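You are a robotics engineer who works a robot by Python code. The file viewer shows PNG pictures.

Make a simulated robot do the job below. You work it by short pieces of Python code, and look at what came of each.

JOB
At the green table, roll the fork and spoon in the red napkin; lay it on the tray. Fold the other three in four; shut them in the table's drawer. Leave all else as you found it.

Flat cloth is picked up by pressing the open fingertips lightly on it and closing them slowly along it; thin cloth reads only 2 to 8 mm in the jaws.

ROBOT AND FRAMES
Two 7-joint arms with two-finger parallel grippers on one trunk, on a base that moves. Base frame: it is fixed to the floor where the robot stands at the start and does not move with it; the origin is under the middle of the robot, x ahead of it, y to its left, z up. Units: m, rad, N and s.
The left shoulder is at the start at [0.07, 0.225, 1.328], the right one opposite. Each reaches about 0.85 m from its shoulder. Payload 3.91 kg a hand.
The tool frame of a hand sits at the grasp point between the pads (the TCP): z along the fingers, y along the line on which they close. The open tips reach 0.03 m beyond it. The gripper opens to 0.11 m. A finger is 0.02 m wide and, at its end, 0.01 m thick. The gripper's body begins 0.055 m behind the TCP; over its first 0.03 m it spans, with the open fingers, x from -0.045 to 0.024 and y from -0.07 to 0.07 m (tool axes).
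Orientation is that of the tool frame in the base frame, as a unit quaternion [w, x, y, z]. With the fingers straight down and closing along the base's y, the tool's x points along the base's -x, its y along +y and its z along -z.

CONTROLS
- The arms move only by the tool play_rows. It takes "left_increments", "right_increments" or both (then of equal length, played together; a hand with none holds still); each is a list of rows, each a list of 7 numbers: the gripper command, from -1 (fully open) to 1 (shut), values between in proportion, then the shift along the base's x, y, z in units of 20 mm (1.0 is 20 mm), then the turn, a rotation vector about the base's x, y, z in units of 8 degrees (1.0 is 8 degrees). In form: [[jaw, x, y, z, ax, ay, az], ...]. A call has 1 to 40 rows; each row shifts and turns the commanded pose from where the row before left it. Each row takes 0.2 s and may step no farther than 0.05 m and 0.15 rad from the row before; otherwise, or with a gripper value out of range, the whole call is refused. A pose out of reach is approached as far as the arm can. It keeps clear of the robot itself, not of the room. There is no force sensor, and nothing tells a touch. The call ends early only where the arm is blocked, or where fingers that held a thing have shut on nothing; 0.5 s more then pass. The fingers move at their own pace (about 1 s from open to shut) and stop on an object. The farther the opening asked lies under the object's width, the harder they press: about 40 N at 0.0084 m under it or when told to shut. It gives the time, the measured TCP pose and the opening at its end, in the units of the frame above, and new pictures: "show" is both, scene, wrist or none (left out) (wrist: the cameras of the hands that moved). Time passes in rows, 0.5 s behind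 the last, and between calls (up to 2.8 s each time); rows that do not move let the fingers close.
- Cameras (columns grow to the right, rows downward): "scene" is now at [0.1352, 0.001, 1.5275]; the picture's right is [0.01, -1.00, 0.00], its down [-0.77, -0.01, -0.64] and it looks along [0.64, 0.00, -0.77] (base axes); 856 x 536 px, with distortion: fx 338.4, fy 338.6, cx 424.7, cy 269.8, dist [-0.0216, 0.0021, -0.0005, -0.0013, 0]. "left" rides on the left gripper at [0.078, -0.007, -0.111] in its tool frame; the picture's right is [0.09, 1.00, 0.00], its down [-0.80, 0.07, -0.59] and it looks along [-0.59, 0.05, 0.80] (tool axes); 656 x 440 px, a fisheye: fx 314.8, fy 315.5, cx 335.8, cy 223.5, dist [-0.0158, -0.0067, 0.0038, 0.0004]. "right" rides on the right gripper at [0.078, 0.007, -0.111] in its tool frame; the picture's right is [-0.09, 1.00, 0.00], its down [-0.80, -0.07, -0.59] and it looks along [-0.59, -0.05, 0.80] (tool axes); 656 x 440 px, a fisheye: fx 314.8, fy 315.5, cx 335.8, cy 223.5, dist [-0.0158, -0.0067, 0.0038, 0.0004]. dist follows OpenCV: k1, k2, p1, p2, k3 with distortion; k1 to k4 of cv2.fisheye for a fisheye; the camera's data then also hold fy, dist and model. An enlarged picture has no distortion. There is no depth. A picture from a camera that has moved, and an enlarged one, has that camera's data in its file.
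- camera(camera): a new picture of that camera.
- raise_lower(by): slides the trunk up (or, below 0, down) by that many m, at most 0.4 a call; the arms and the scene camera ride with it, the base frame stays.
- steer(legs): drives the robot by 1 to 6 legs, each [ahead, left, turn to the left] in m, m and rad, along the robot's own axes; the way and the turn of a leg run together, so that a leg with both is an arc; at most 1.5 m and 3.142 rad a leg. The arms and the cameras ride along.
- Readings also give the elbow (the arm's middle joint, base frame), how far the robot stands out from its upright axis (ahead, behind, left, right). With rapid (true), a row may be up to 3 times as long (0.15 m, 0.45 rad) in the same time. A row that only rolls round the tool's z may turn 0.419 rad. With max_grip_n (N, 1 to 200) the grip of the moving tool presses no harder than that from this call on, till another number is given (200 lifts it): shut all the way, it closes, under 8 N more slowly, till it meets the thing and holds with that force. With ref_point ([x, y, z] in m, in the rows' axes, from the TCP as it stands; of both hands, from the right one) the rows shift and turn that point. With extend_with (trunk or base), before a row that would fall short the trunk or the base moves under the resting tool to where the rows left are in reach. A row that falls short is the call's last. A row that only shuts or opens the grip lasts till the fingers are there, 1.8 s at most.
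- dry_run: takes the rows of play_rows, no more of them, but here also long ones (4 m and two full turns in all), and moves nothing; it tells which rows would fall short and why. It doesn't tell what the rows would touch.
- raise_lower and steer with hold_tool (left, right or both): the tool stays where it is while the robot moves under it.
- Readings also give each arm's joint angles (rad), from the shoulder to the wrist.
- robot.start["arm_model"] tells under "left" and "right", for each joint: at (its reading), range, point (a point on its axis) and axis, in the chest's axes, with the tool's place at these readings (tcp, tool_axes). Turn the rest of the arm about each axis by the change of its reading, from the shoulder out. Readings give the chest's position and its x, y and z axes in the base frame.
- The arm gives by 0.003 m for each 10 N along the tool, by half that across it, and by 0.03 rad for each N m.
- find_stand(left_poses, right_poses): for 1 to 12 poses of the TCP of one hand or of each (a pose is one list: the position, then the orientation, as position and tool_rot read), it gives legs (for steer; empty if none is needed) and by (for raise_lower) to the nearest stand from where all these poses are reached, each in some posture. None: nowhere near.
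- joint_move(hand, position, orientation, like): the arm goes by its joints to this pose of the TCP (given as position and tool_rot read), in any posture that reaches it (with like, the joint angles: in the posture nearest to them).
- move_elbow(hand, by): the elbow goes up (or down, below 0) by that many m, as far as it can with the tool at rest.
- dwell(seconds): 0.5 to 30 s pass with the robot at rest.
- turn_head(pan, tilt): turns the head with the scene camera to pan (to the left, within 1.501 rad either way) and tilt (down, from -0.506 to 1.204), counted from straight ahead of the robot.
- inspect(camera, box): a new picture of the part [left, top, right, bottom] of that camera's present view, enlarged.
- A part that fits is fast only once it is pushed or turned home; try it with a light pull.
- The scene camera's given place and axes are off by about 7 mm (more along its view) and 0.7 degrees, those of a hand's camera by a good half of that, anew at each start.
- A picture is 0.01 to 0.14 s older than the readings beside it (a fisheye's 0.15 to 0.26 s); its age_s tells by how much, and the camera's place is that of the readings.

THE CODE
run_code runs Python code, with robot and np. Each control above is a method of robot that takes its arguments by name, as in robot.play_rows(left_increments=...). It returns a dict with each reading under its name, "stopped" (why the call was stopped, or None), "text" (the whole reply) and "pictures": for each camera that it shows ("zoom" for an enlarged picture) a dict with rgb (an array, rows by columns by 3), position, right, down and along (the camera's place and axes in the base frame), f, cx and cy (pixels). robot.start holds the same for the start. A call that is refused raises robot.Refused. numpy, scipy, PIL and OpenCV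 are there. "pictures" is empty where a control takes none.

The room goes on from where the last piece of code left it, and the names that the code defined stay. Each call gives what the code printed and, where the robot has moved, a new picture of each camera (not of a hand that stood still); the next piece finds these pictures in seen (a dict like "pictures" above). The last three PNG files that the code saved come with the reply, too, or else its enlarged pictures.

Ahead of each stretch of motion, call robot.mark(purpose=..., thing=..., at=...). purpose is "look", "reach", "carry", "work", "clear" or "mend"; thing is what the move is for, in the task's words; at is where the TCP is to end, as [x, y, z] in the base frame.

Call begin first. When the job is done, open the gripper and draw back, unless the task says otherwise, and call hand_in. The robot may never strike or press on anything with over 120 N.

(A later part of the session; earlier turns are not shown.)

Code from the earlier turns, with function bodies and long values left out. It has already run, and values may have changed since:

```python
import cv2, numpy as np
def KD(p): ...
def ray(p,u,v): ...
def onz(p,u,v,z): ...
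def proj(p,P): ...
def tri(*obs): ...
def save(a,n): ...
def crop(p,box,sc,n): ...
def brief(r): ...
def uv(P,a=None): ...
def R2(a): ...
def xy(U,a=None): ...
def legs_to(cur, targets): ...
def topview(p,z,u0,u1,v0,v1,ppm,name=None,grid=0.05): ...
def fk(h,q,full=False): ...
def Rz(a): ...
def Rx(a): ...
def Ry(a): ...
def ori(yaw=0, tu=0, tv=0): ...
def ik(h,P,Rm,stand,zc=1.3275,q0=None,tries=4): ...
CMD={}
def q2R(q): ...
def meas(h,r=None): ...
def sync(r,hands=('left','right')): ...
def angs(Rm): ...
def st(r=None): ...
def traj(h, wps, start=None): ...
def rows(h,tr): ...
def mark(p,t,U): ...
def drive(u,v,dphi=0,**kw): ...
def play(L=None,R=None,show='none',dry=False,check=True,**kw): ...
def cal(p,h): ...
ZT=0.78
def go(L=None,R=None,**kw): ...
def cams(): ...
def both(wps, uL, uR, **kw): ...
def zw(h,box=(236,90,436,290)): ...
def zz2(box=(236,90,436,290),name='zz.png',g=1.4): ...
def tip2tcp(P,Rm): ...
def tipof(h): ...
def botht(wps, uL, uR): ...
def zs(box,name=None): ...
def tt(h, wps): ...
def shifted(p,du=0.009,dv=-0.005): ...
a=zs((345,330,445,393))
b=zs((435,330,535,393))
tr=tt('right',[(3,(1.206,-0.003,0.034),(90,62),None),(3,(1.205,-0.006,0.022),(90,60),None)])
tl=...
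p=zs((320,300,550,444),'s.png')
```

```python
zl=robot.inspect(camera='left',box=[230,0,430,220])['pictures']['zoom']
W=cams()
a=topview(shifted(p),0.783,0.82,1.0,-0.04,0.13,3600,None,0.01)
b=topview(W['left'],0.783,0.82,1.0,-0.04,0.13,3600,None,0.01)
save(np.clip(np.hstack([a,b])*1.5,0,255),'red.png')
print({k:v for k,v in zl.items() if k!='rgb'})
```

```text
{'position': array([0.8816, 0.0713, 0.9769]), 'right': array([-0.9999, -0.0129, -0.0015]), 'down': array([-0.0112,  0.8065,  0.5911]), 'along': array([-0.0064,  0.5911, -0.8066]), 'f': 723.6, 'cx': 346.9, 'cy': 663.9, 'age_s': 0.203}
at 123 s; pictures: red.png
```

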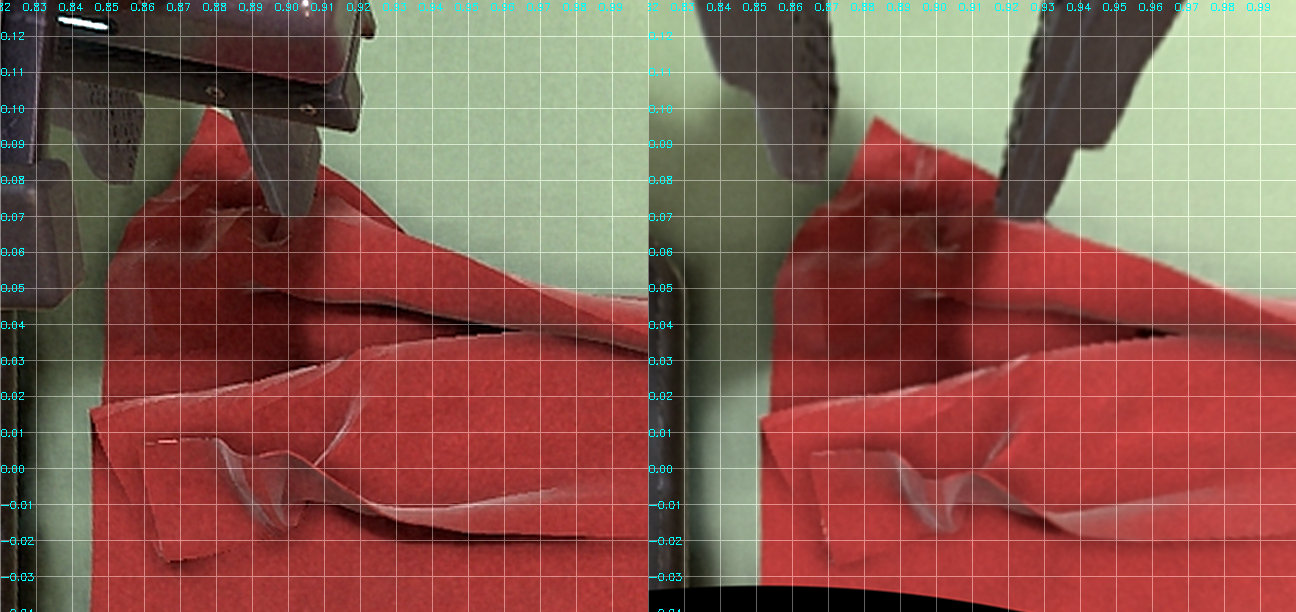

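```python
tl=tt('left',[(4,(0.898,0.079,0.014),(62,0),0.027),(3,(0.898,0.079,-0.0012),None,None),(1,None,None,None),(6,(0.905,0.0753,-0.0012),None,0.0),(3,None,None,None)])
r=go(tl,None,max_grip_n=40)
save(np.clip(zw('left')*1.5,0,255),'zz.png')
if r['left_grip_width']>0.001:
    mark('work','roll the red napkin over the cutlery',(0.895,-0.03,0.81))
    tl=tt('left',[(3,(0.905,0.066,0.022),(70,10),None),(4,(0.899,0.035,0.043),(85,38),None),(3,(0.895,0.006,0.04),(90,60),None)])
    r=go(tl,None)
p=zs((320,300,550,444),'s.png')
```

```text
left rows 17 max step 0.0148 0.079
every row is in reach
NOTE ["left joints allow a turn about the tool's z of: [5.411, -3.665]"]
t 127.1 stop None stand [ 1.035 -0.385] 0.01 chest z 1.3274
  left [0.9051 0.0758 0.8113] [62.3 -0.3 -0. ] err mm [0.1 0.5 2.5] w 0.0016 q [ 0.12  0.   -0.15  1.42 -0.64 -1.54  0.3 ] elb [ 0.81 -0.26  1.03]
  right [ 1.2049 -0.0329  0.8172] [90.  59.9 -0.2] err mm [-0.1 -0.9  0.2] w 0.0067 q [-0.32  0.65 -1.    1.78  0.92 -0.3   0.5 ] elb [ 1.43 -0.38  1.09]
left rows 10 max step 0.014 0.138
every row is in reach
NOTE ["left joints allow a turn about the tool's z of: [3.84, -3.142]"]
t 129.7 stop None stand [ 1.035 -0.385] 0.01 chest z 1.3273
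  left [ 0.8953 -0.021   0.8355] [89.9 59.6  0.2] err mm [ 0.3 -1.   0.5] w 0.0016 q [-0.06  0.66 -1.3   1.79  1.08 -0.47  0.51] elb [ 0.64 -0.33  1.08]
  right [ 1.2047 -0.0323  0.8171] [90.  59.9 -0.2] err mm [-0.3 -0.3  0.1] w 0.0067 q [-0.32  0.65 -1.    1.78  0.92 -0.3   0.5 ] elb [ 1.43 -0.38  1.09]
at 130 s; pictures: scene, left, zz.png, s.png
```

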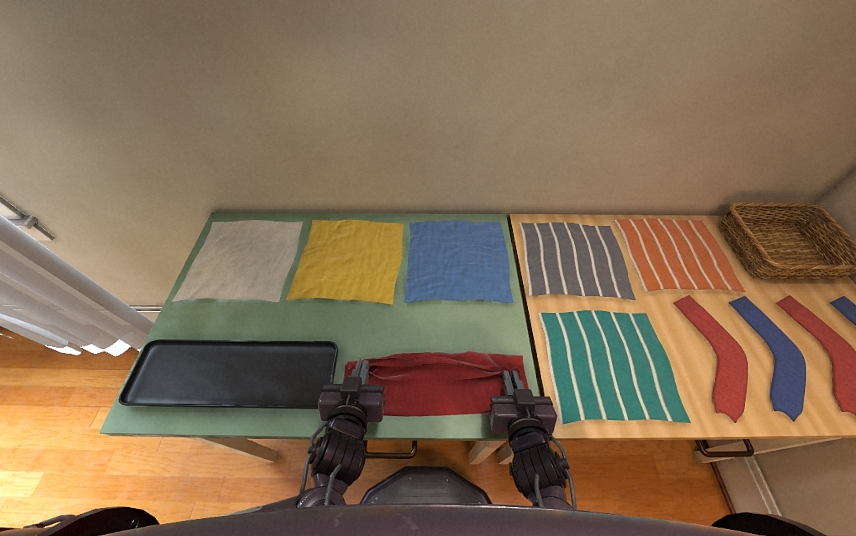

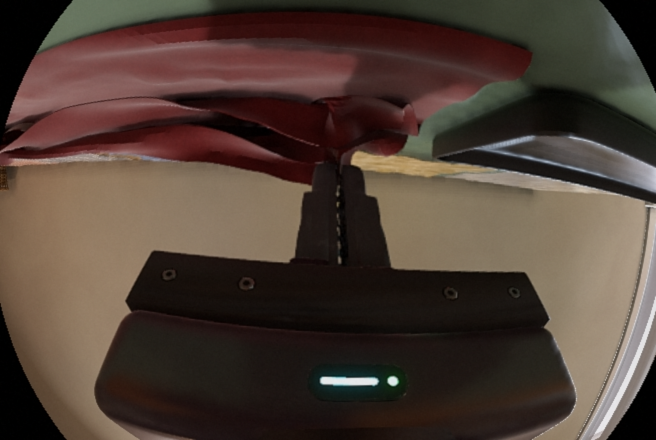

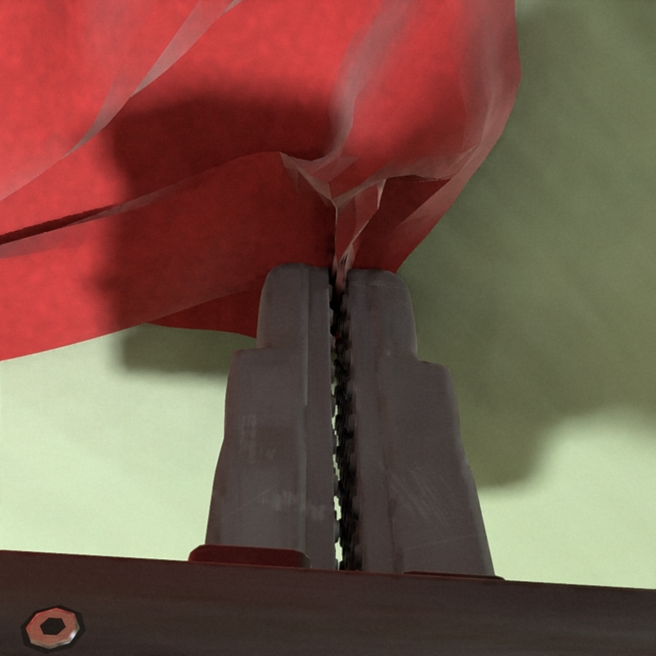

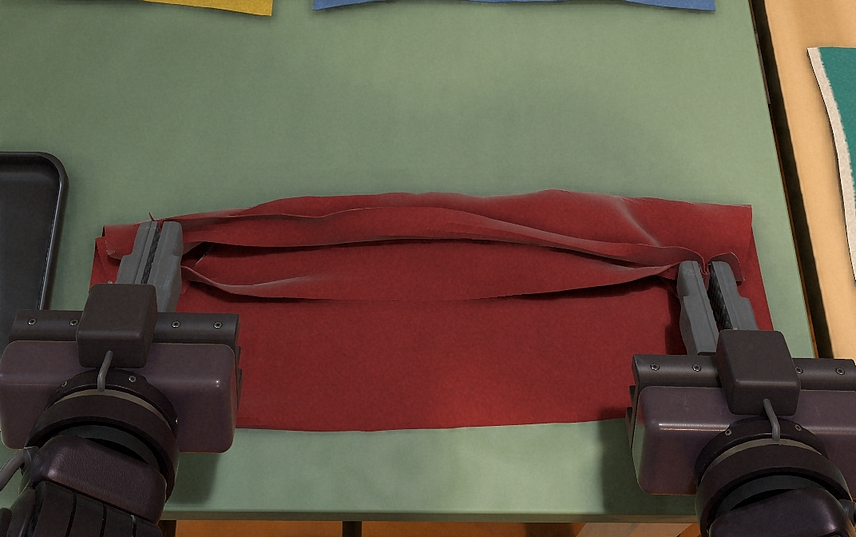

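```python
tl=tt('left',[(5,(0.884,-0.014,0.03),(90,64),None)])
tr=tt('right',[(5,(1.206,-0.014,0.028),(90,64),None)])
r=go(tl,tr)
p=zs((320,300,550,444),'s.png')
```

```text
left rows 5 max step 0.0053 0.014
right rows 5 max step 0.002 0.014
every row is in reach
NOTE ["left joints allow a turn about the tool's z of: [3.665, -3.142]", "right joints allow a turn about the tool's z of: [3.142, -3.665]"]
t 131.2 stop None stand [ 1.035 -0.385] 0.01 chest z 1.3273
  left [ 0.8842 -0.0422  0.8234] [90.  63.7 -0. ] err mm [ 0.2 -1.2  0.2] w 0.0016 q [-0.11  0.66 -1.33  1.72  1.14 -0.33  0.55] elb [ 0.64 -0.34  1.08]
  right [ 1.2058 -0.0417  0.8212] [89.9 63.9 -0. ] err mm [-0.2 -0.7  0. ] w 0.0067 q [-0.34  0.64 -1.02  1.75  0.98 -0.2   0.5 ] elb [ 1.43 -0.38  1.09]
at 131 s; pictures: scene, right, left, s.png
```

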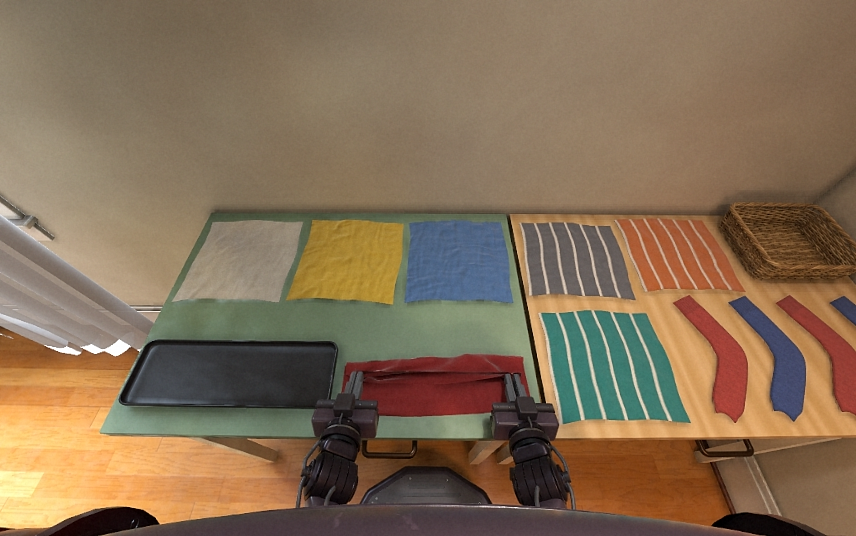

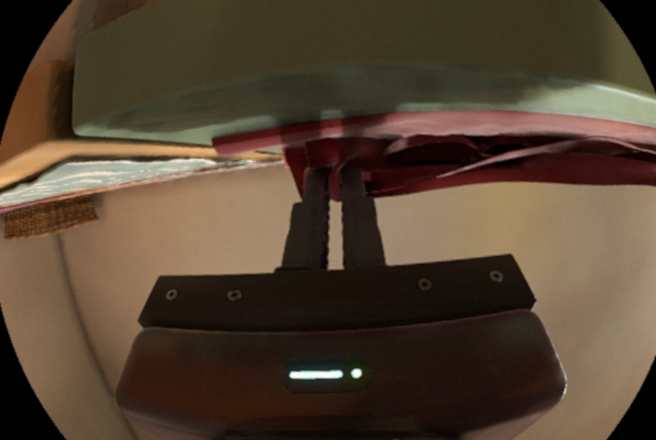

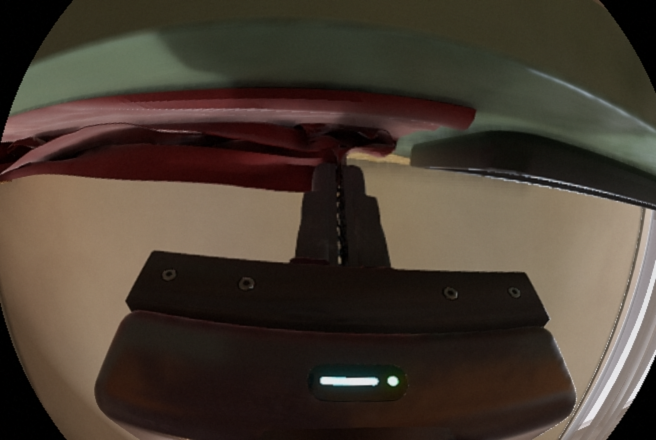

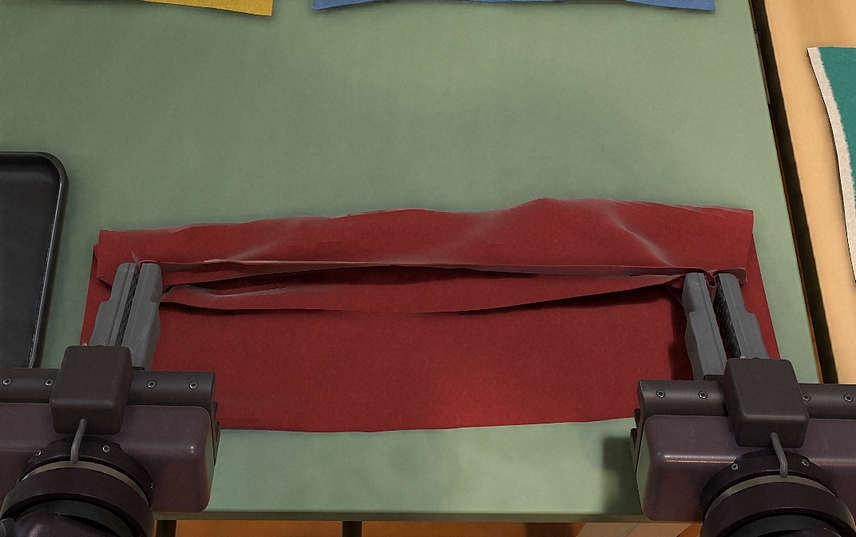

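```python
tl=tt('left',[(3,(0.886,-0.013,0.014),(90,57),None),(2,None,None,0.022),(2,None,None,None)])
tr=tt('right',[(3,(1.205,-0.012,0.015),(90,57),None),(2,None,None,0.022),(2,None,None,None)])
r=go(tl,tr)
mark('reach','near corners of the red napkin',(0.88,-0.085,0.81))
tl=tt('left',[(3,(0.886,-0.033,0.036),(90,50),None),(6,(0.88,-0.075,0.04),(90,8),0.032)])
tr=tt('right',[(3,(1.205,-0.032,0.036),(90,50),None),(6,(1.215,-0.065,0.04),(90,8),0.032)])
r=go(tl,tr)
p=zs((320,300,550,444),'s.png')
```

```text
left rows 7 max step 0.0066 0.041
right rows 7 max step 0.0052 0.041
every row is in reach
NOTE ["left joints allow a turn about the tool's z of: [3.84, -3.142]", "right joints allow a turn about the tool's z of: [3.142, -3.84]"]
t 134.5 stop None stand [ 1.035 -0.385] 0.01 chest z 1.3273
  left [ 0.8859 -0.0388  0.8107] [90.  57.  -0.2] err mm [-0.1 -0.7  0.4] w 0.0217 q [-0.09  0.68 -1.3   1.75  1.04 -0.46  0.57] elb [ 0.64 -0.34  1.08]
  right [ 1.2045 -0.0375  0.811 ] [90.  57.1 -0.1] err mm [-0.5 -0.4 -0.3] w 0.0217 q [-0.32  0.66 -0.99  1.79  0.89 -0.34  0.5 ] elb [ 1.43 -0.38  1.09]
left rows 9 max step 0.0121 0.122
right rows 9 max step 0.012 0.122
every row is in reach
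NOTE ["left joints allow a turn about the tool's z of: [4.712, -4.014]", "right joints allow a turn about the tool's z of: [4.189, -5.236]"]
t 136.9 stop None stand [ 1.035 -0.385] 0.01 chest z 1.3272
  left [ 0.8796 -0.0803  0.8497] [90.2  7.6 -0. ] err mm [-0.4 -1.1 -0. ] w 0.0317 q [-0.48  0.24 -0.22  2.1  -0.52 -1.44  0.82] elb [ 0.74 -0.43  1.06]
  right [ 1.215  -0.0695  0.849 ] [90.2  8.  -0.1] err mm [ 0.  -0.4 -0.7] w 0.0317 q [-0.49  0.17 -0.08  2.09 -0.6  -1.42  0.76] elb [ 1.31 -0.43  1.06]
at 137 s; pictures: scene, right, left, s.png
```

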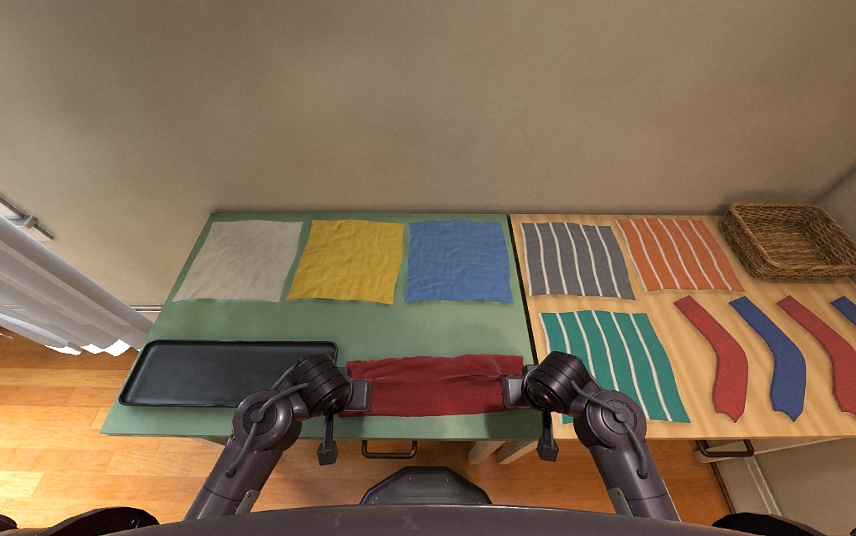

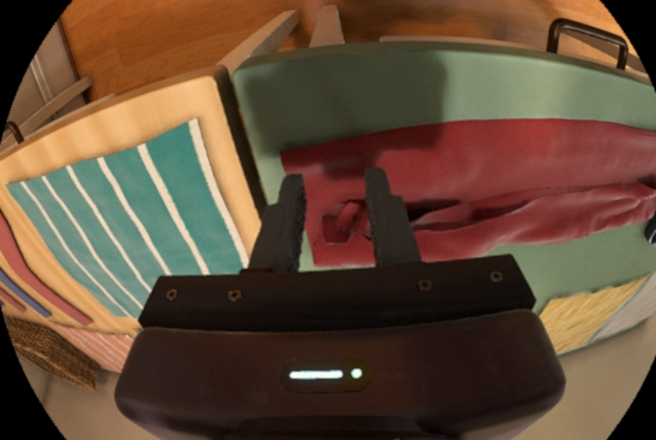

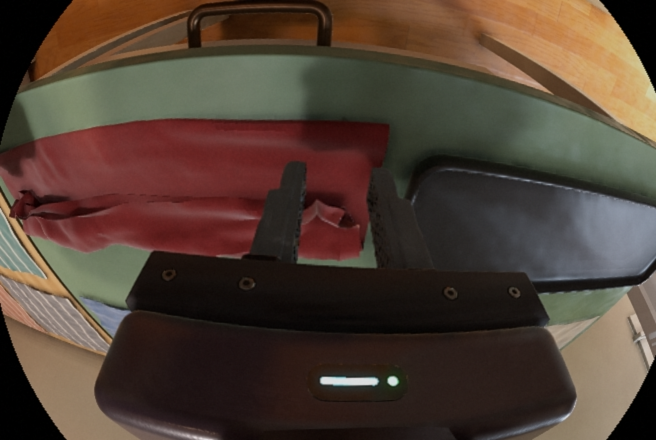

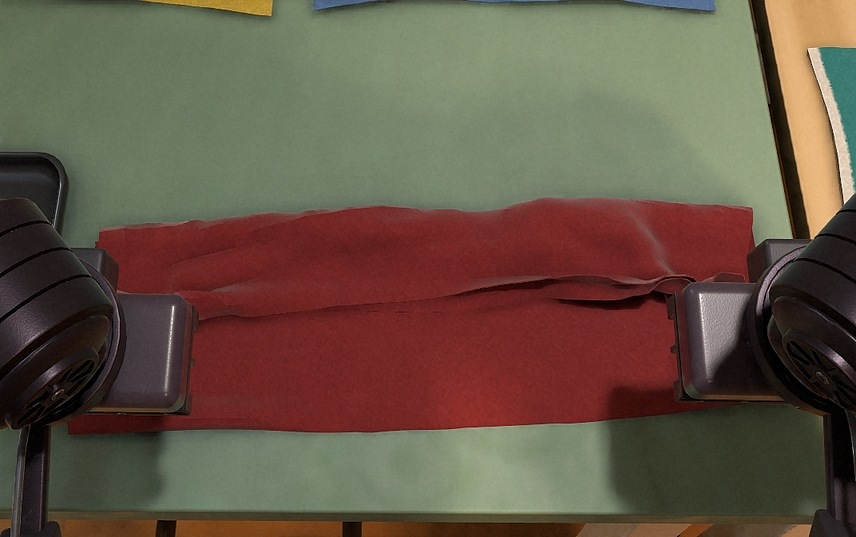

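```python
W=cams()
a=topview(shifted(p),0.786,0.82,1.28,-0.12,0.07,2400,None,0.02)
b=topview(W['left'],0.784,0.82,1.05,-0.12,0.07,2400,None,0.02)
c=topview(W['right'],0.784,1.05,1.28,-0.12,0.07,2400,None,0.02)
bc=np.hstack([b,c]);w=min(a.shape[1],bc.shape[1])
save(np.clip(np.vstack([a[:,:w],bc[:,:w]])*1.4,0,255),'red.png')
a=robot.inspect(camera='left',box=[0,90,330,280])['pictures']['zoom']['rgb'];b=robot.inspect(camera='right',box=[320,90,650,280])['pictures']['zoom']['rgb']
save(np.clip(np.vstack([a,b])*1.4,0,255),'zz.png')
```

```text
at 137 s; pictures: red.png, zz.png
```

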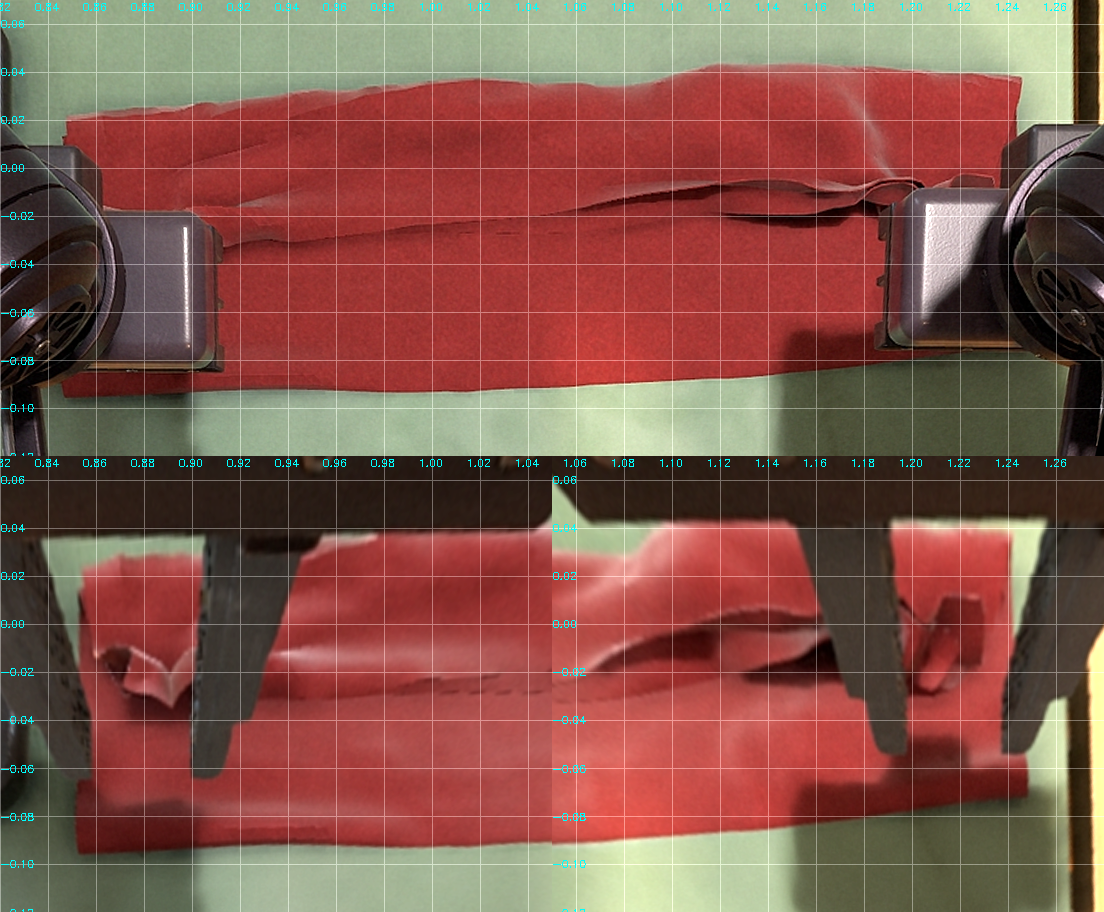

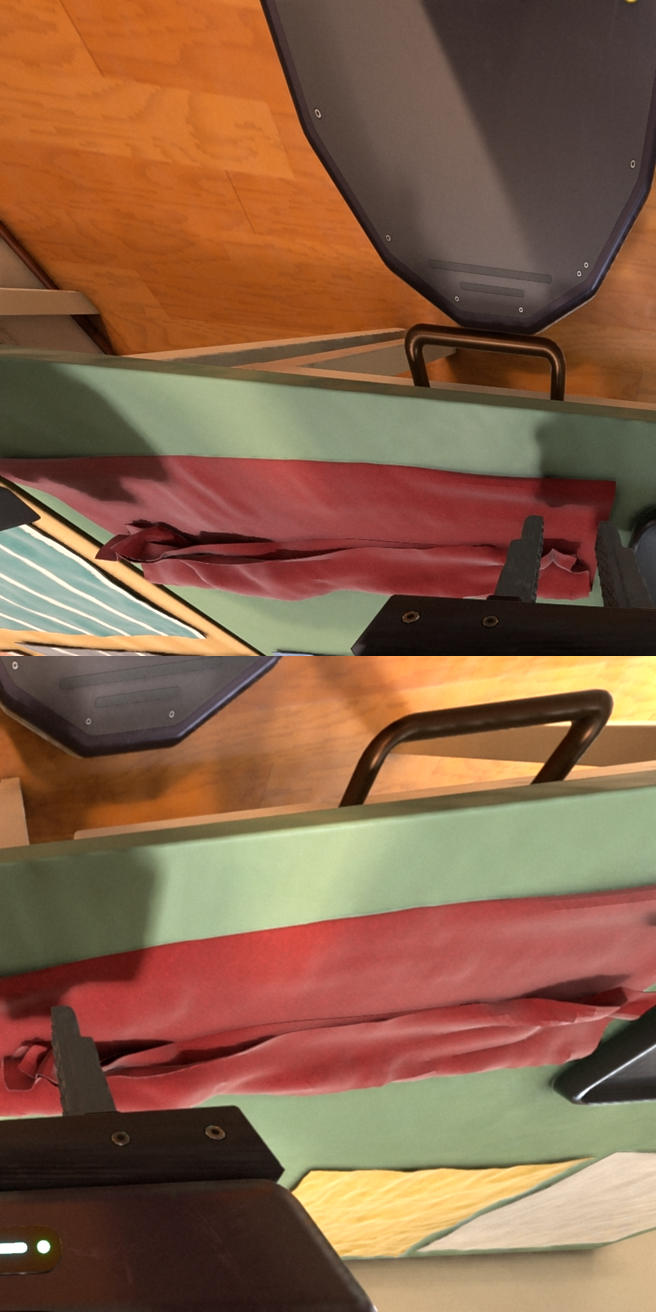

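```python
def ttc(h,wps,start=None):
    w2=[];Rm=(start or CMD[h])[1]
    for n,P,a,w in wps:
        if a is not None: Rm=ori(*a)
        w2.append((n,None if P is None else tip2tcp((P[0],P[1],ZT+P[2]),Rm),Rm,w))
    return traj(h,w2,start)
for te in (-10,-20,-30):
    tl=ttc('left',[(6,(0.885,-0.077,0.006),(90,40),None),(4,(0.897,-0.06,0.035),(90,28),None),(5,(0.893,0.0,0.06),(90,5),None),(5,(0.89,0.045,0.03),(90,te),None),(2,(0.89,0.05,0.012),(90,te),None)])
    tr=ttc('right',[(6,(1.213,-0.06,0.006),(90,40),None),(4,(1.2,-0.05,0.035),(90,28),None),(5,(1.204,0.005,0.06),(90,5),None),(5,(1.207,0.05,0.03),(90,te),None),(2,(1.207,0.055,0.012),(90,te),None)])
    print(te);play(tl,tr,dry=True)
```

```text
-10
left rows 22 max step 0.0177 0.093
right rows 22 max step 0.0169 0.093
every row is in reach
-20
left rows 22 max step 0.0176 0.093
right rows 22 max step 0.0168 0.093
left hand would fall short: row 18, 19, 20 (row 18: the arm would meet the robot's body; short by 0.014 m and 0.087 rad; another posture of the arm reaches the last pose; with extend_with the robot looks for a place from which the rows are in reach)
-30
left rows 22 max step 0.0175 0.122
right rows 22 max step 0.0167 0.122
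left hand would fall short: row 17, 18, 19, 20 (row 17: the arm would meet the robot's body; short by 0.013 m and 0.087 rad; another posture of the arm reaches the last pose; with extend_with the robot looks for a place from which the rows are in reach)
at 137 s; pictures: scene
```

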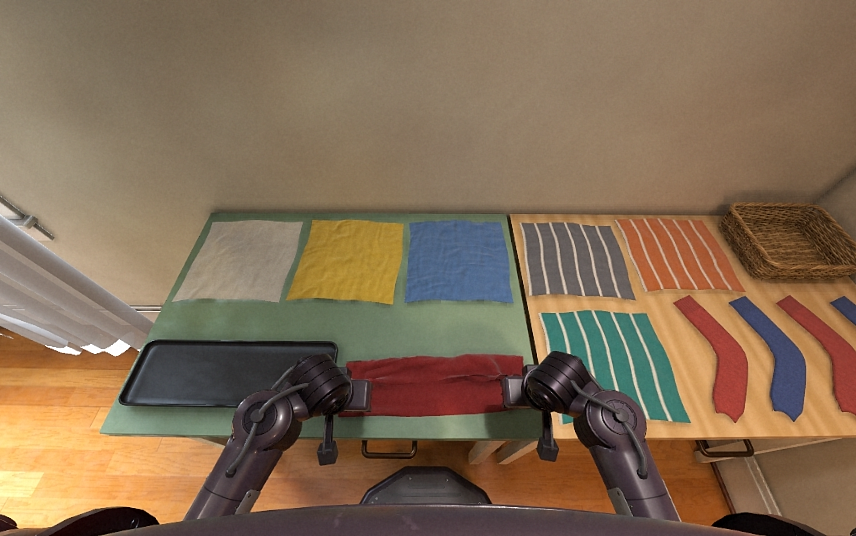

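```python
tl=tt('left',[(7,(0.883,-0.080,0.022),(90,55),0.03),(3,(0.883,-0.080,0.0078),None,None)])
tr=tt('right',[(7,(1.215,-0.064,0.022),(90,55),0.03),(3,(1.215,-0.064,0.0078),None,None)])
tl2=ttc('left',[(4,(0.897,-0.06,0.035),(90,36),None),(5,(0.893,0.0,0.06),(90,8),None),(5,(0.89,0.045,0.03),(90,-10),None),(2,(0.89,0.05,0.012),(90,-12),None)],tl[-1])
tr2=ttc('right',[(4,(1.2,-0.05,0.035),(90,36),None),(5,(1.204,0.005,0.06),(90,8),None),(5,(1.207,0.05,0.03),(90,-10),None),(2,(1.207,0.055,0.012),(90,-12),None)],tr[-1])
d=play(tl+tl2,tr+tr2,dry=True)
if 'every row' in d['text']:
    r=go(tl,tr);zz2()
```

```text
left rows 26 max step 0.0181 0.117
right rows 26 max step 0.0172 0.117
every row is in reach
left rows 10 max step 0.0073 0.117
right rows 10 max step 0.0061 0.117
every row is in reach
NOTE ["left joints allow a turn about the tool's z of: [3.665, -3.142]", "right joints allow a turn about the tool's z of: [3.142, -3.665]"]
t 140.2 stop None stand [ 1.035 -0.385] 0.01 chest z 1.3265
  left [ 0.8829 -0.1053  0.8066] [90.2 55.4  0.2] err mm [-0.1 -0.7  1.6] w 0.0297 q [-0.17  0.71 -1.42  1.78  1.19 -0.41  0.55] elb [ 0.63 -0.35  1.09]
  right [ 1.215  -0.0884  0.8061] [89.9 55.4 -0.1] err mm [0.  0.1 1.1] w 0.0296 q [-0.41  0.72 -1.05  1.83  0.97 -0.3   0.52] elb [ 1.44 -0.4   1.1 ]
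at 140 s; pictures: scene, right, left, zz.png
```

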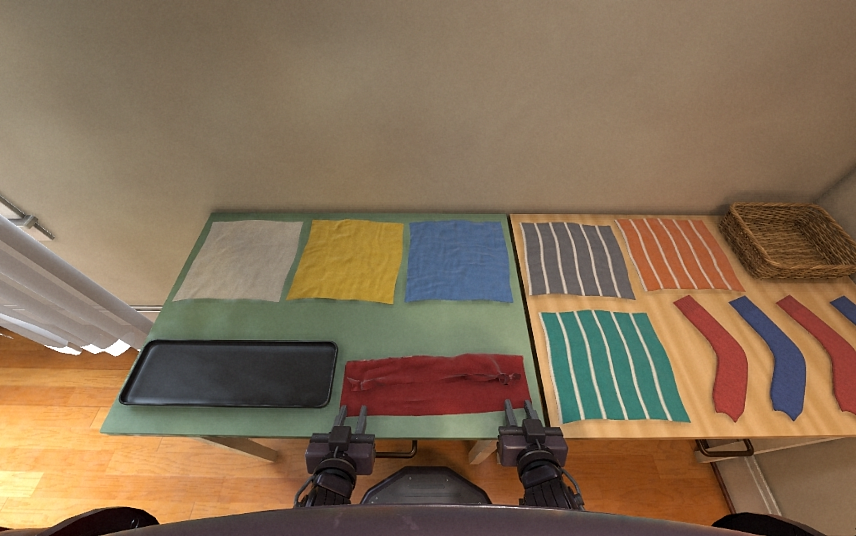

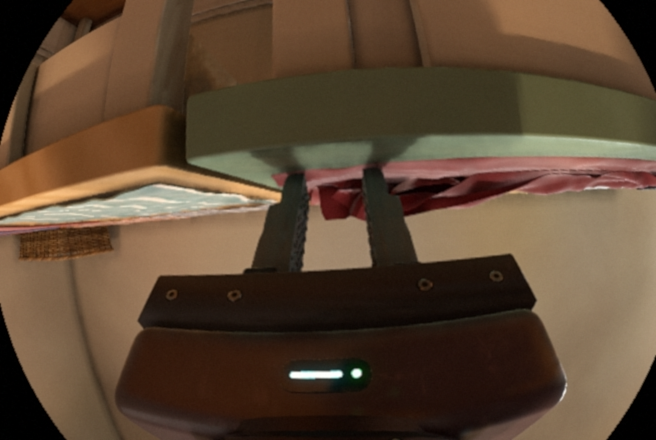

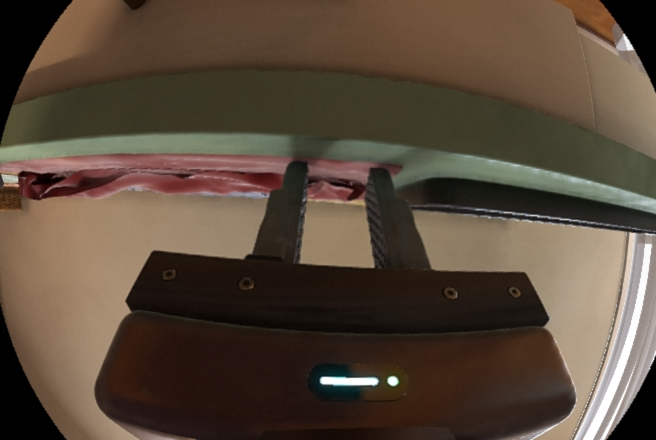

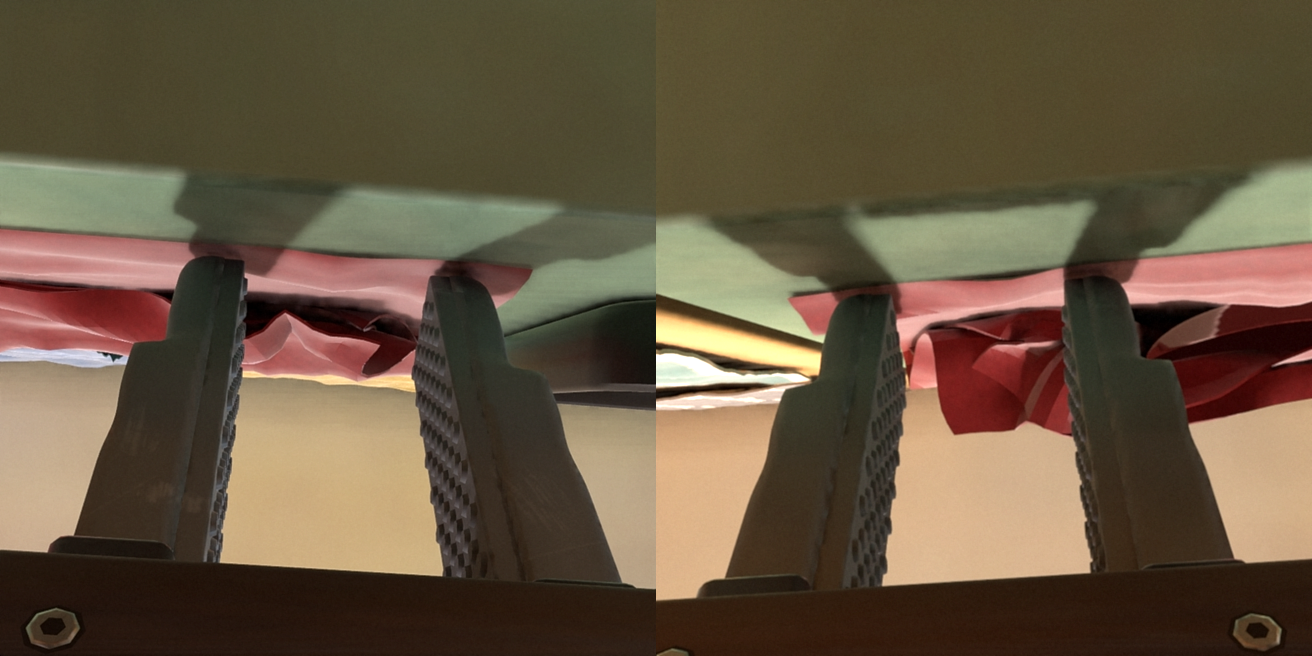

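```python
mark('work','pinch the red napkin near edge',(0.895,-0.1,0.806))
tl=tt('left',[(1,(0.883,-0.080,0.0072),None,0.026),(6,(0.894,-0.080,0.0072),None,0.0),(3,None,None,None)])
tr=tt('right',[(1,(1.215,-0.064,0.0068),None,0.026),(6,(1.204,-0.064,0.0068),None,0.0),(3,None,None,None)])
r=go(tl,tr,max_grip_n=40)
zz2()
```

```text
left rows 10 max step 0.0026 0.0
right rows 10 max step 0.0026 0.0
every row is in reach
NOTE ["left joints allow a turn about the tool's z of: [3.665, -3.142]", "right joints allow a turn about the tool's z of: [3.142, -3.665]"]
t 143.7 stop None stand [ 1.035 -0.385] 0.01 chest z 1.3265
  left [ 0.8936 -0.1051  0.8066] [90.1 55.1  0.1] err mm [-0.4 -0.6  2.2] w 0.0015 q [-0.17  0.68 -1.41  1.78  1.19 -0.42  0.52] elb [ 0.64 -0.35  1.08]
  right [ 1.2044 -0.0884  0.806 ] [89.9 55.6  0.1] err mm [0.4 0.2 2. ] w 0.0018 q [-0.4   0.69 -1.05  1.82  0.98 -0.3   0.5 ] elb [ 1.44 -0.4   1.1 ]
at 144 s; pictures: scene, right, left, zz.png
```

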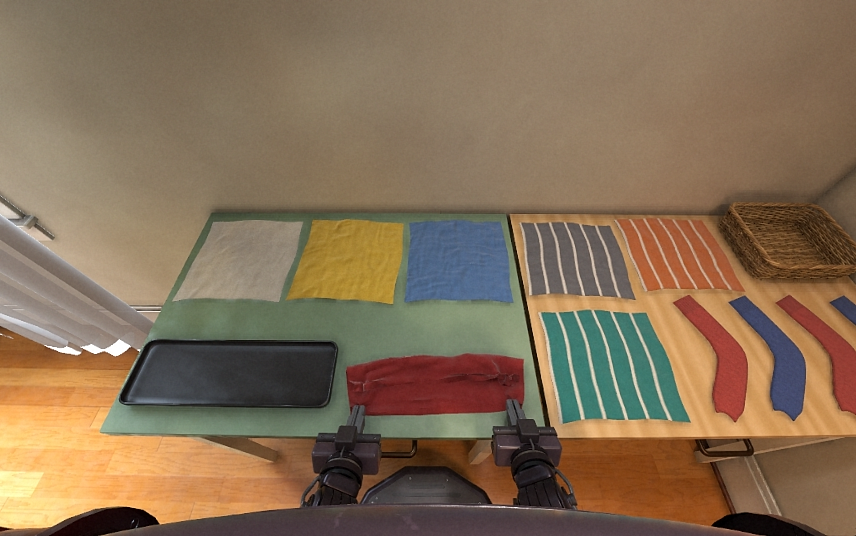

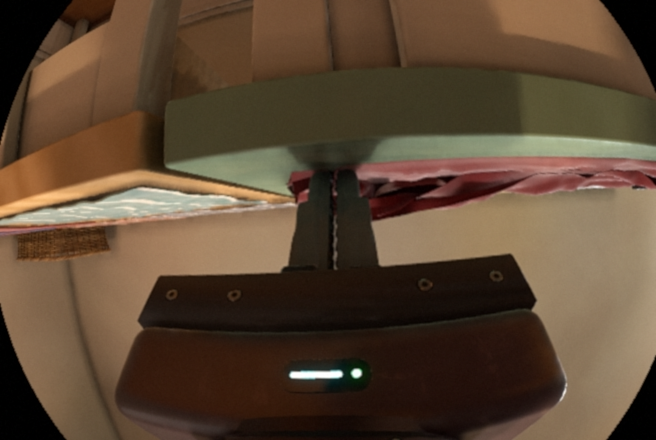

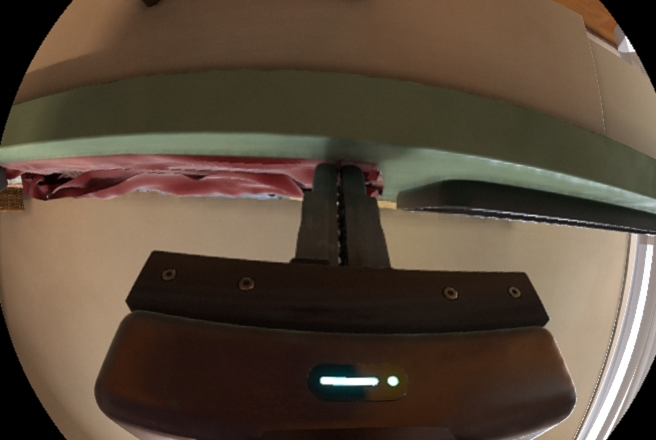

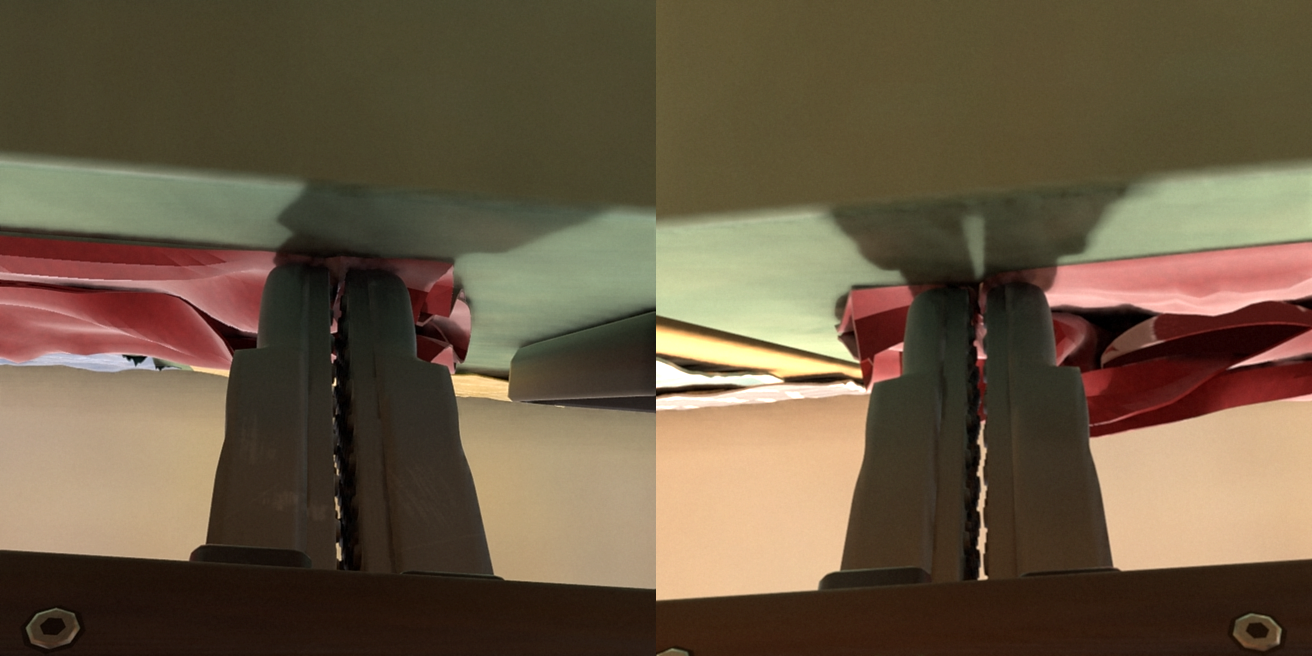

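```python
mark('work','roll the red napkin round the cutlery',(0.89,0.055,0.82))
tl=tt('left',[(4,(0.892,-0.064,0.033),(90,34),None),(5,(0.890,-0.015,0.058),(90,4),None),(3,(0.890,0.015,0.052),(90,-7),None)])
tr=tt('right',[(4,(1.206,-0.05,0.033),(90,34),None),(5,(1.208,-0.004,0.058),(90,4),None),(3,(1.208,0.024,0.052),(90,-7),None)])
r=go(tl,tr)
p=zs((320,300,550,444),'s.png')
```

```text
left rows 12 max step 0.0157 0.105
right rows 12 max step 0.0152 0.105
every row is in reach
NOTE ["left joints allow a turn about the tool's z of: [0.0, -3.665]", "right joints allow a turn about the tool's z of: [0.524, -5.76]"]
t 148.7 stop None stand [ 1.035 -0.385] 0.01 chest z 1.327
  left [0.8897 0.0189 0.8614] [89.9 -7.2 -0. ] err mm [-0.3  0.2 -0.4] w 0.0015 q [-0.04 -0.16  0.    1.72 -0.62 -1.84  0.6 ] elb [ 0.86 -0.31  1.03]
  right [1.2081 0.0283 0.8612] [89.8 -6.9 -0. ] err mm [ 0.1  0.7 -0.6] w 0.0016 q [ 0.9   0.68 -1.31  1.56 -1.46 -0.42  2.39] elb [ 1.43 -0.12  1.18]
at 149 s; pictures: scene, right, left, s.png
```

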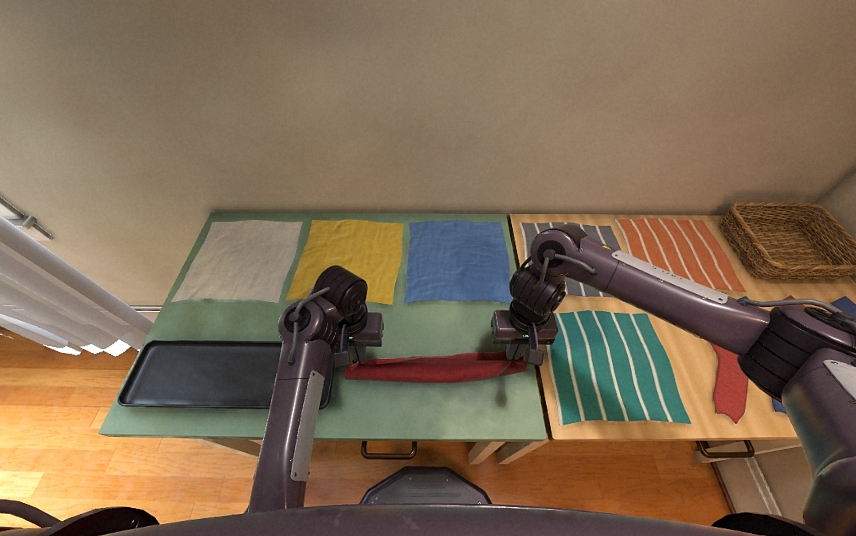

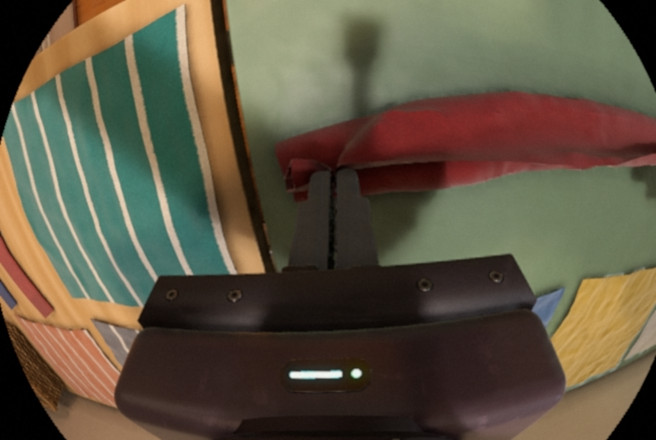

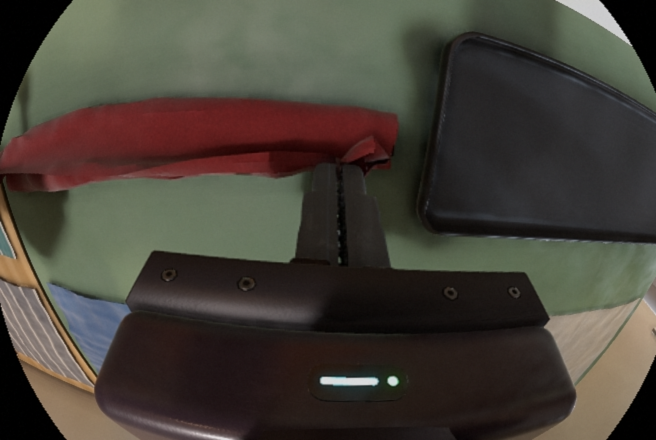

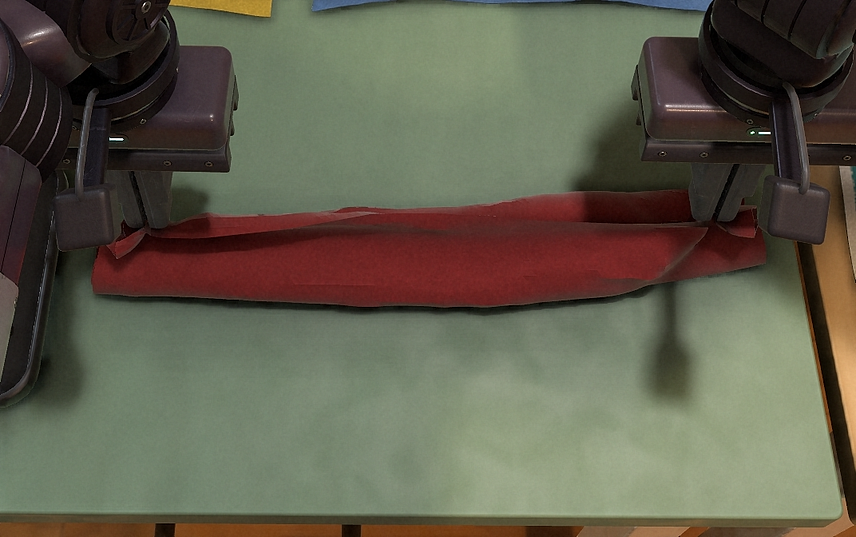

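```python
tl=tt('left',[(3,(0.886,0.034,0.038),(90,-11),None),(3,(0.885,0.046,0.02),(90,-14),None)])
tr=tt('right',[(3,(1.212,0.043,0.038),(90,-13),None),(3,(1.213,0.056,0.02),(90,-18),None)])
r=go(tl,tr)
p=zs((320,300,550,444),'s.png')
```

```text
left rows 6 max step 0.0092 0.023
right rows 6 max step 0.0094 0.035
left hand would fall short: row 1, 2, 3, 4 (row 1: the arm would meet the robot's body; short by 0.009 m and 0.017 rad; another posture of the arm reaches the last pose; with extend_with the robot looks for a place from which the rows are in reach)
Traceback (most recent call last):
  File "code51", line 4, in <module>
    r=go(tl,tr)
  File "code25", line 5, in go
    raise RuntimeError('dry run failed')
RuntimeError: dry run failed
at 149 s; pictures: scene
```

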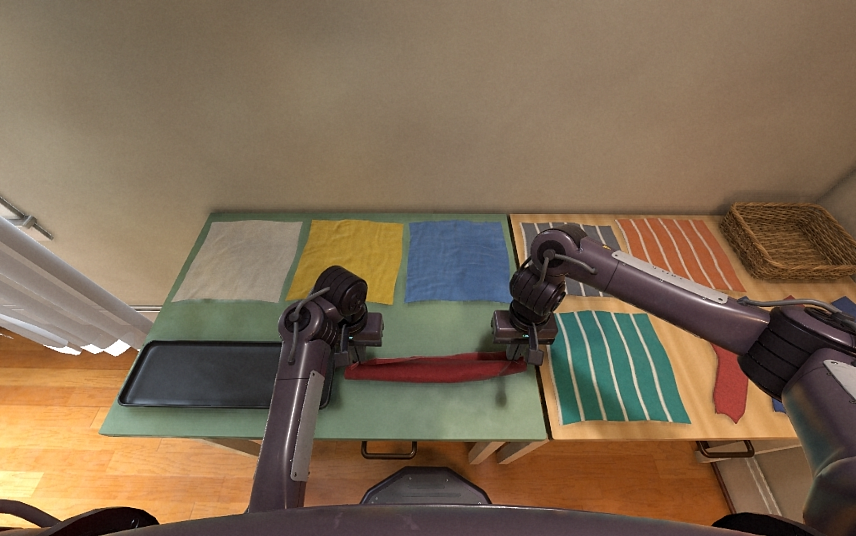

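```python
ok=False
for t1,t2 in ((-7,-12),(-5,-9),(-3,-6)):
    tl=tt('left',[(3,(0.886,0.034,0.036),(90,t1),None),(3,(0.885,0.046,0.02),(90,t2),None)])
    tr=tt('right',[(3,(1.212,0.043,0.036),(90,-13),None),(3,(1.213,0.056,0.02),(90,-18),None)])
    if 'every row' in play(tl,tr,dry=True)['text']: ok=True;break
if ok: r=play(tl,tr)
p=zs((320,300,550,444),'s.png')
```

```text
left rows 6 max step 0.0088 0.029
right rows 6 max step 0.01 0.035
every row is in reach
NOTE ["left joints allow a turn about the tool's z of: [0.0, -3.84]", "right joints allow a turn about the tool's z of: [0.698, -5.585]"]
t 150.3 stop None stand [ 1.035 -0.385] 0.01 chest z 1.3272
  left [0.8855 0.0533 0.8297] [ 90.1 -12.2  -0.2] err mm [0.5 1.  0.4] w 0.0015 q [ 0.12 -0.13  0.03  1.44 -0.58 -1.81  0.58] elb [ 0.85 -0.26  1.03]
  right [1.2106 0.0668 0.829 ] [ 89.9 -17.9   0.6] err mm [-2.4  1.5  0.5] w 0.0018 q [ 1.04  0.45 -1.48  1.06 -1.46 -0.16  2.17] elb [ 1.37 -0.07  1.19]
at 150 s; pictures: scene, right, left, s.png
```

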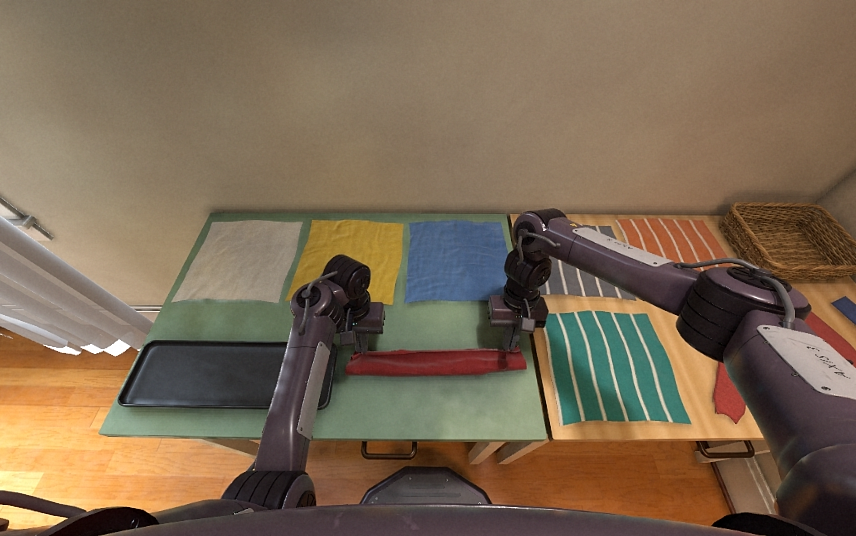

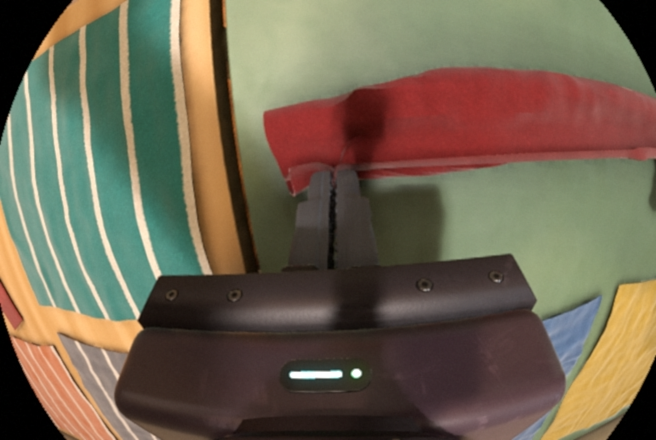

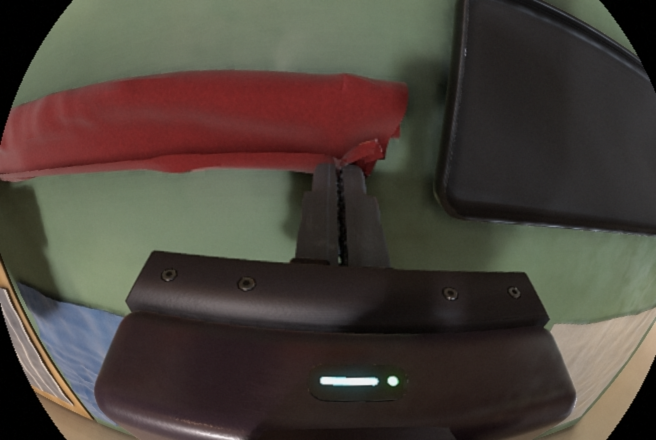

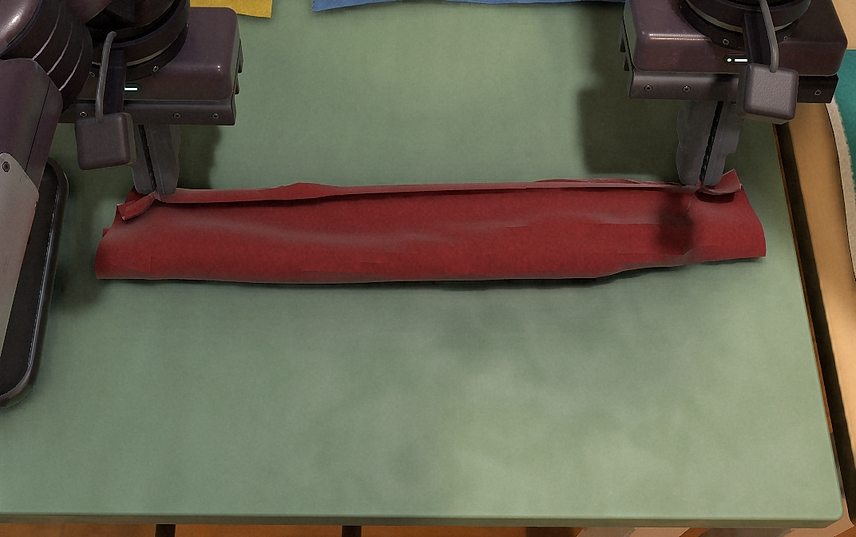

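```python
tl=tt('left',[(4,(0.886,0.053,0.007),(90,-15),None)])
tr=tt('right',[(4,(1.212,0.063,0.008),(90,-21),None)])
r=go(tl,tr)
p=zs((320,300,550,444),'s.png');zz2((100,40,560,260))
```

```text
left rows 4 max step 0.004 0.013
right rows 4 max step 0.0038 0.013
every row is in reach
NOTE ["left joints allow a turn about the tool's z of: [0.0, -3.84]", "right joints allow a turn about the tool's z of: [0.873, -5.585]"]
t 151.5 stop None stand [ 1.035 -0.385] 0.01 chest z 1.328
  left [0.8856 0.0617 0.8168] [ 90.1 -15.2  -0.2] err mm [-0.4  0.9  0.8] w 0.0015 q [ 0.19 -0.12  0.03  1.32 -0.56 -1.8   0.57] elb [ 0.84 -0.24  1.04]
  right [1.2094 0.0748 0.8167] [ 89.7 -20.9   0.1] err mm [-2.6  1.1  0.7] w 0.0018 q [ 1.1   0.34 -1.65  0.88 -1.42 -0.    2.12] elb [ 1.34 -0.05  1.2 ]
at 152 s; pictures: scene, right, left, s.png, zz.png
```

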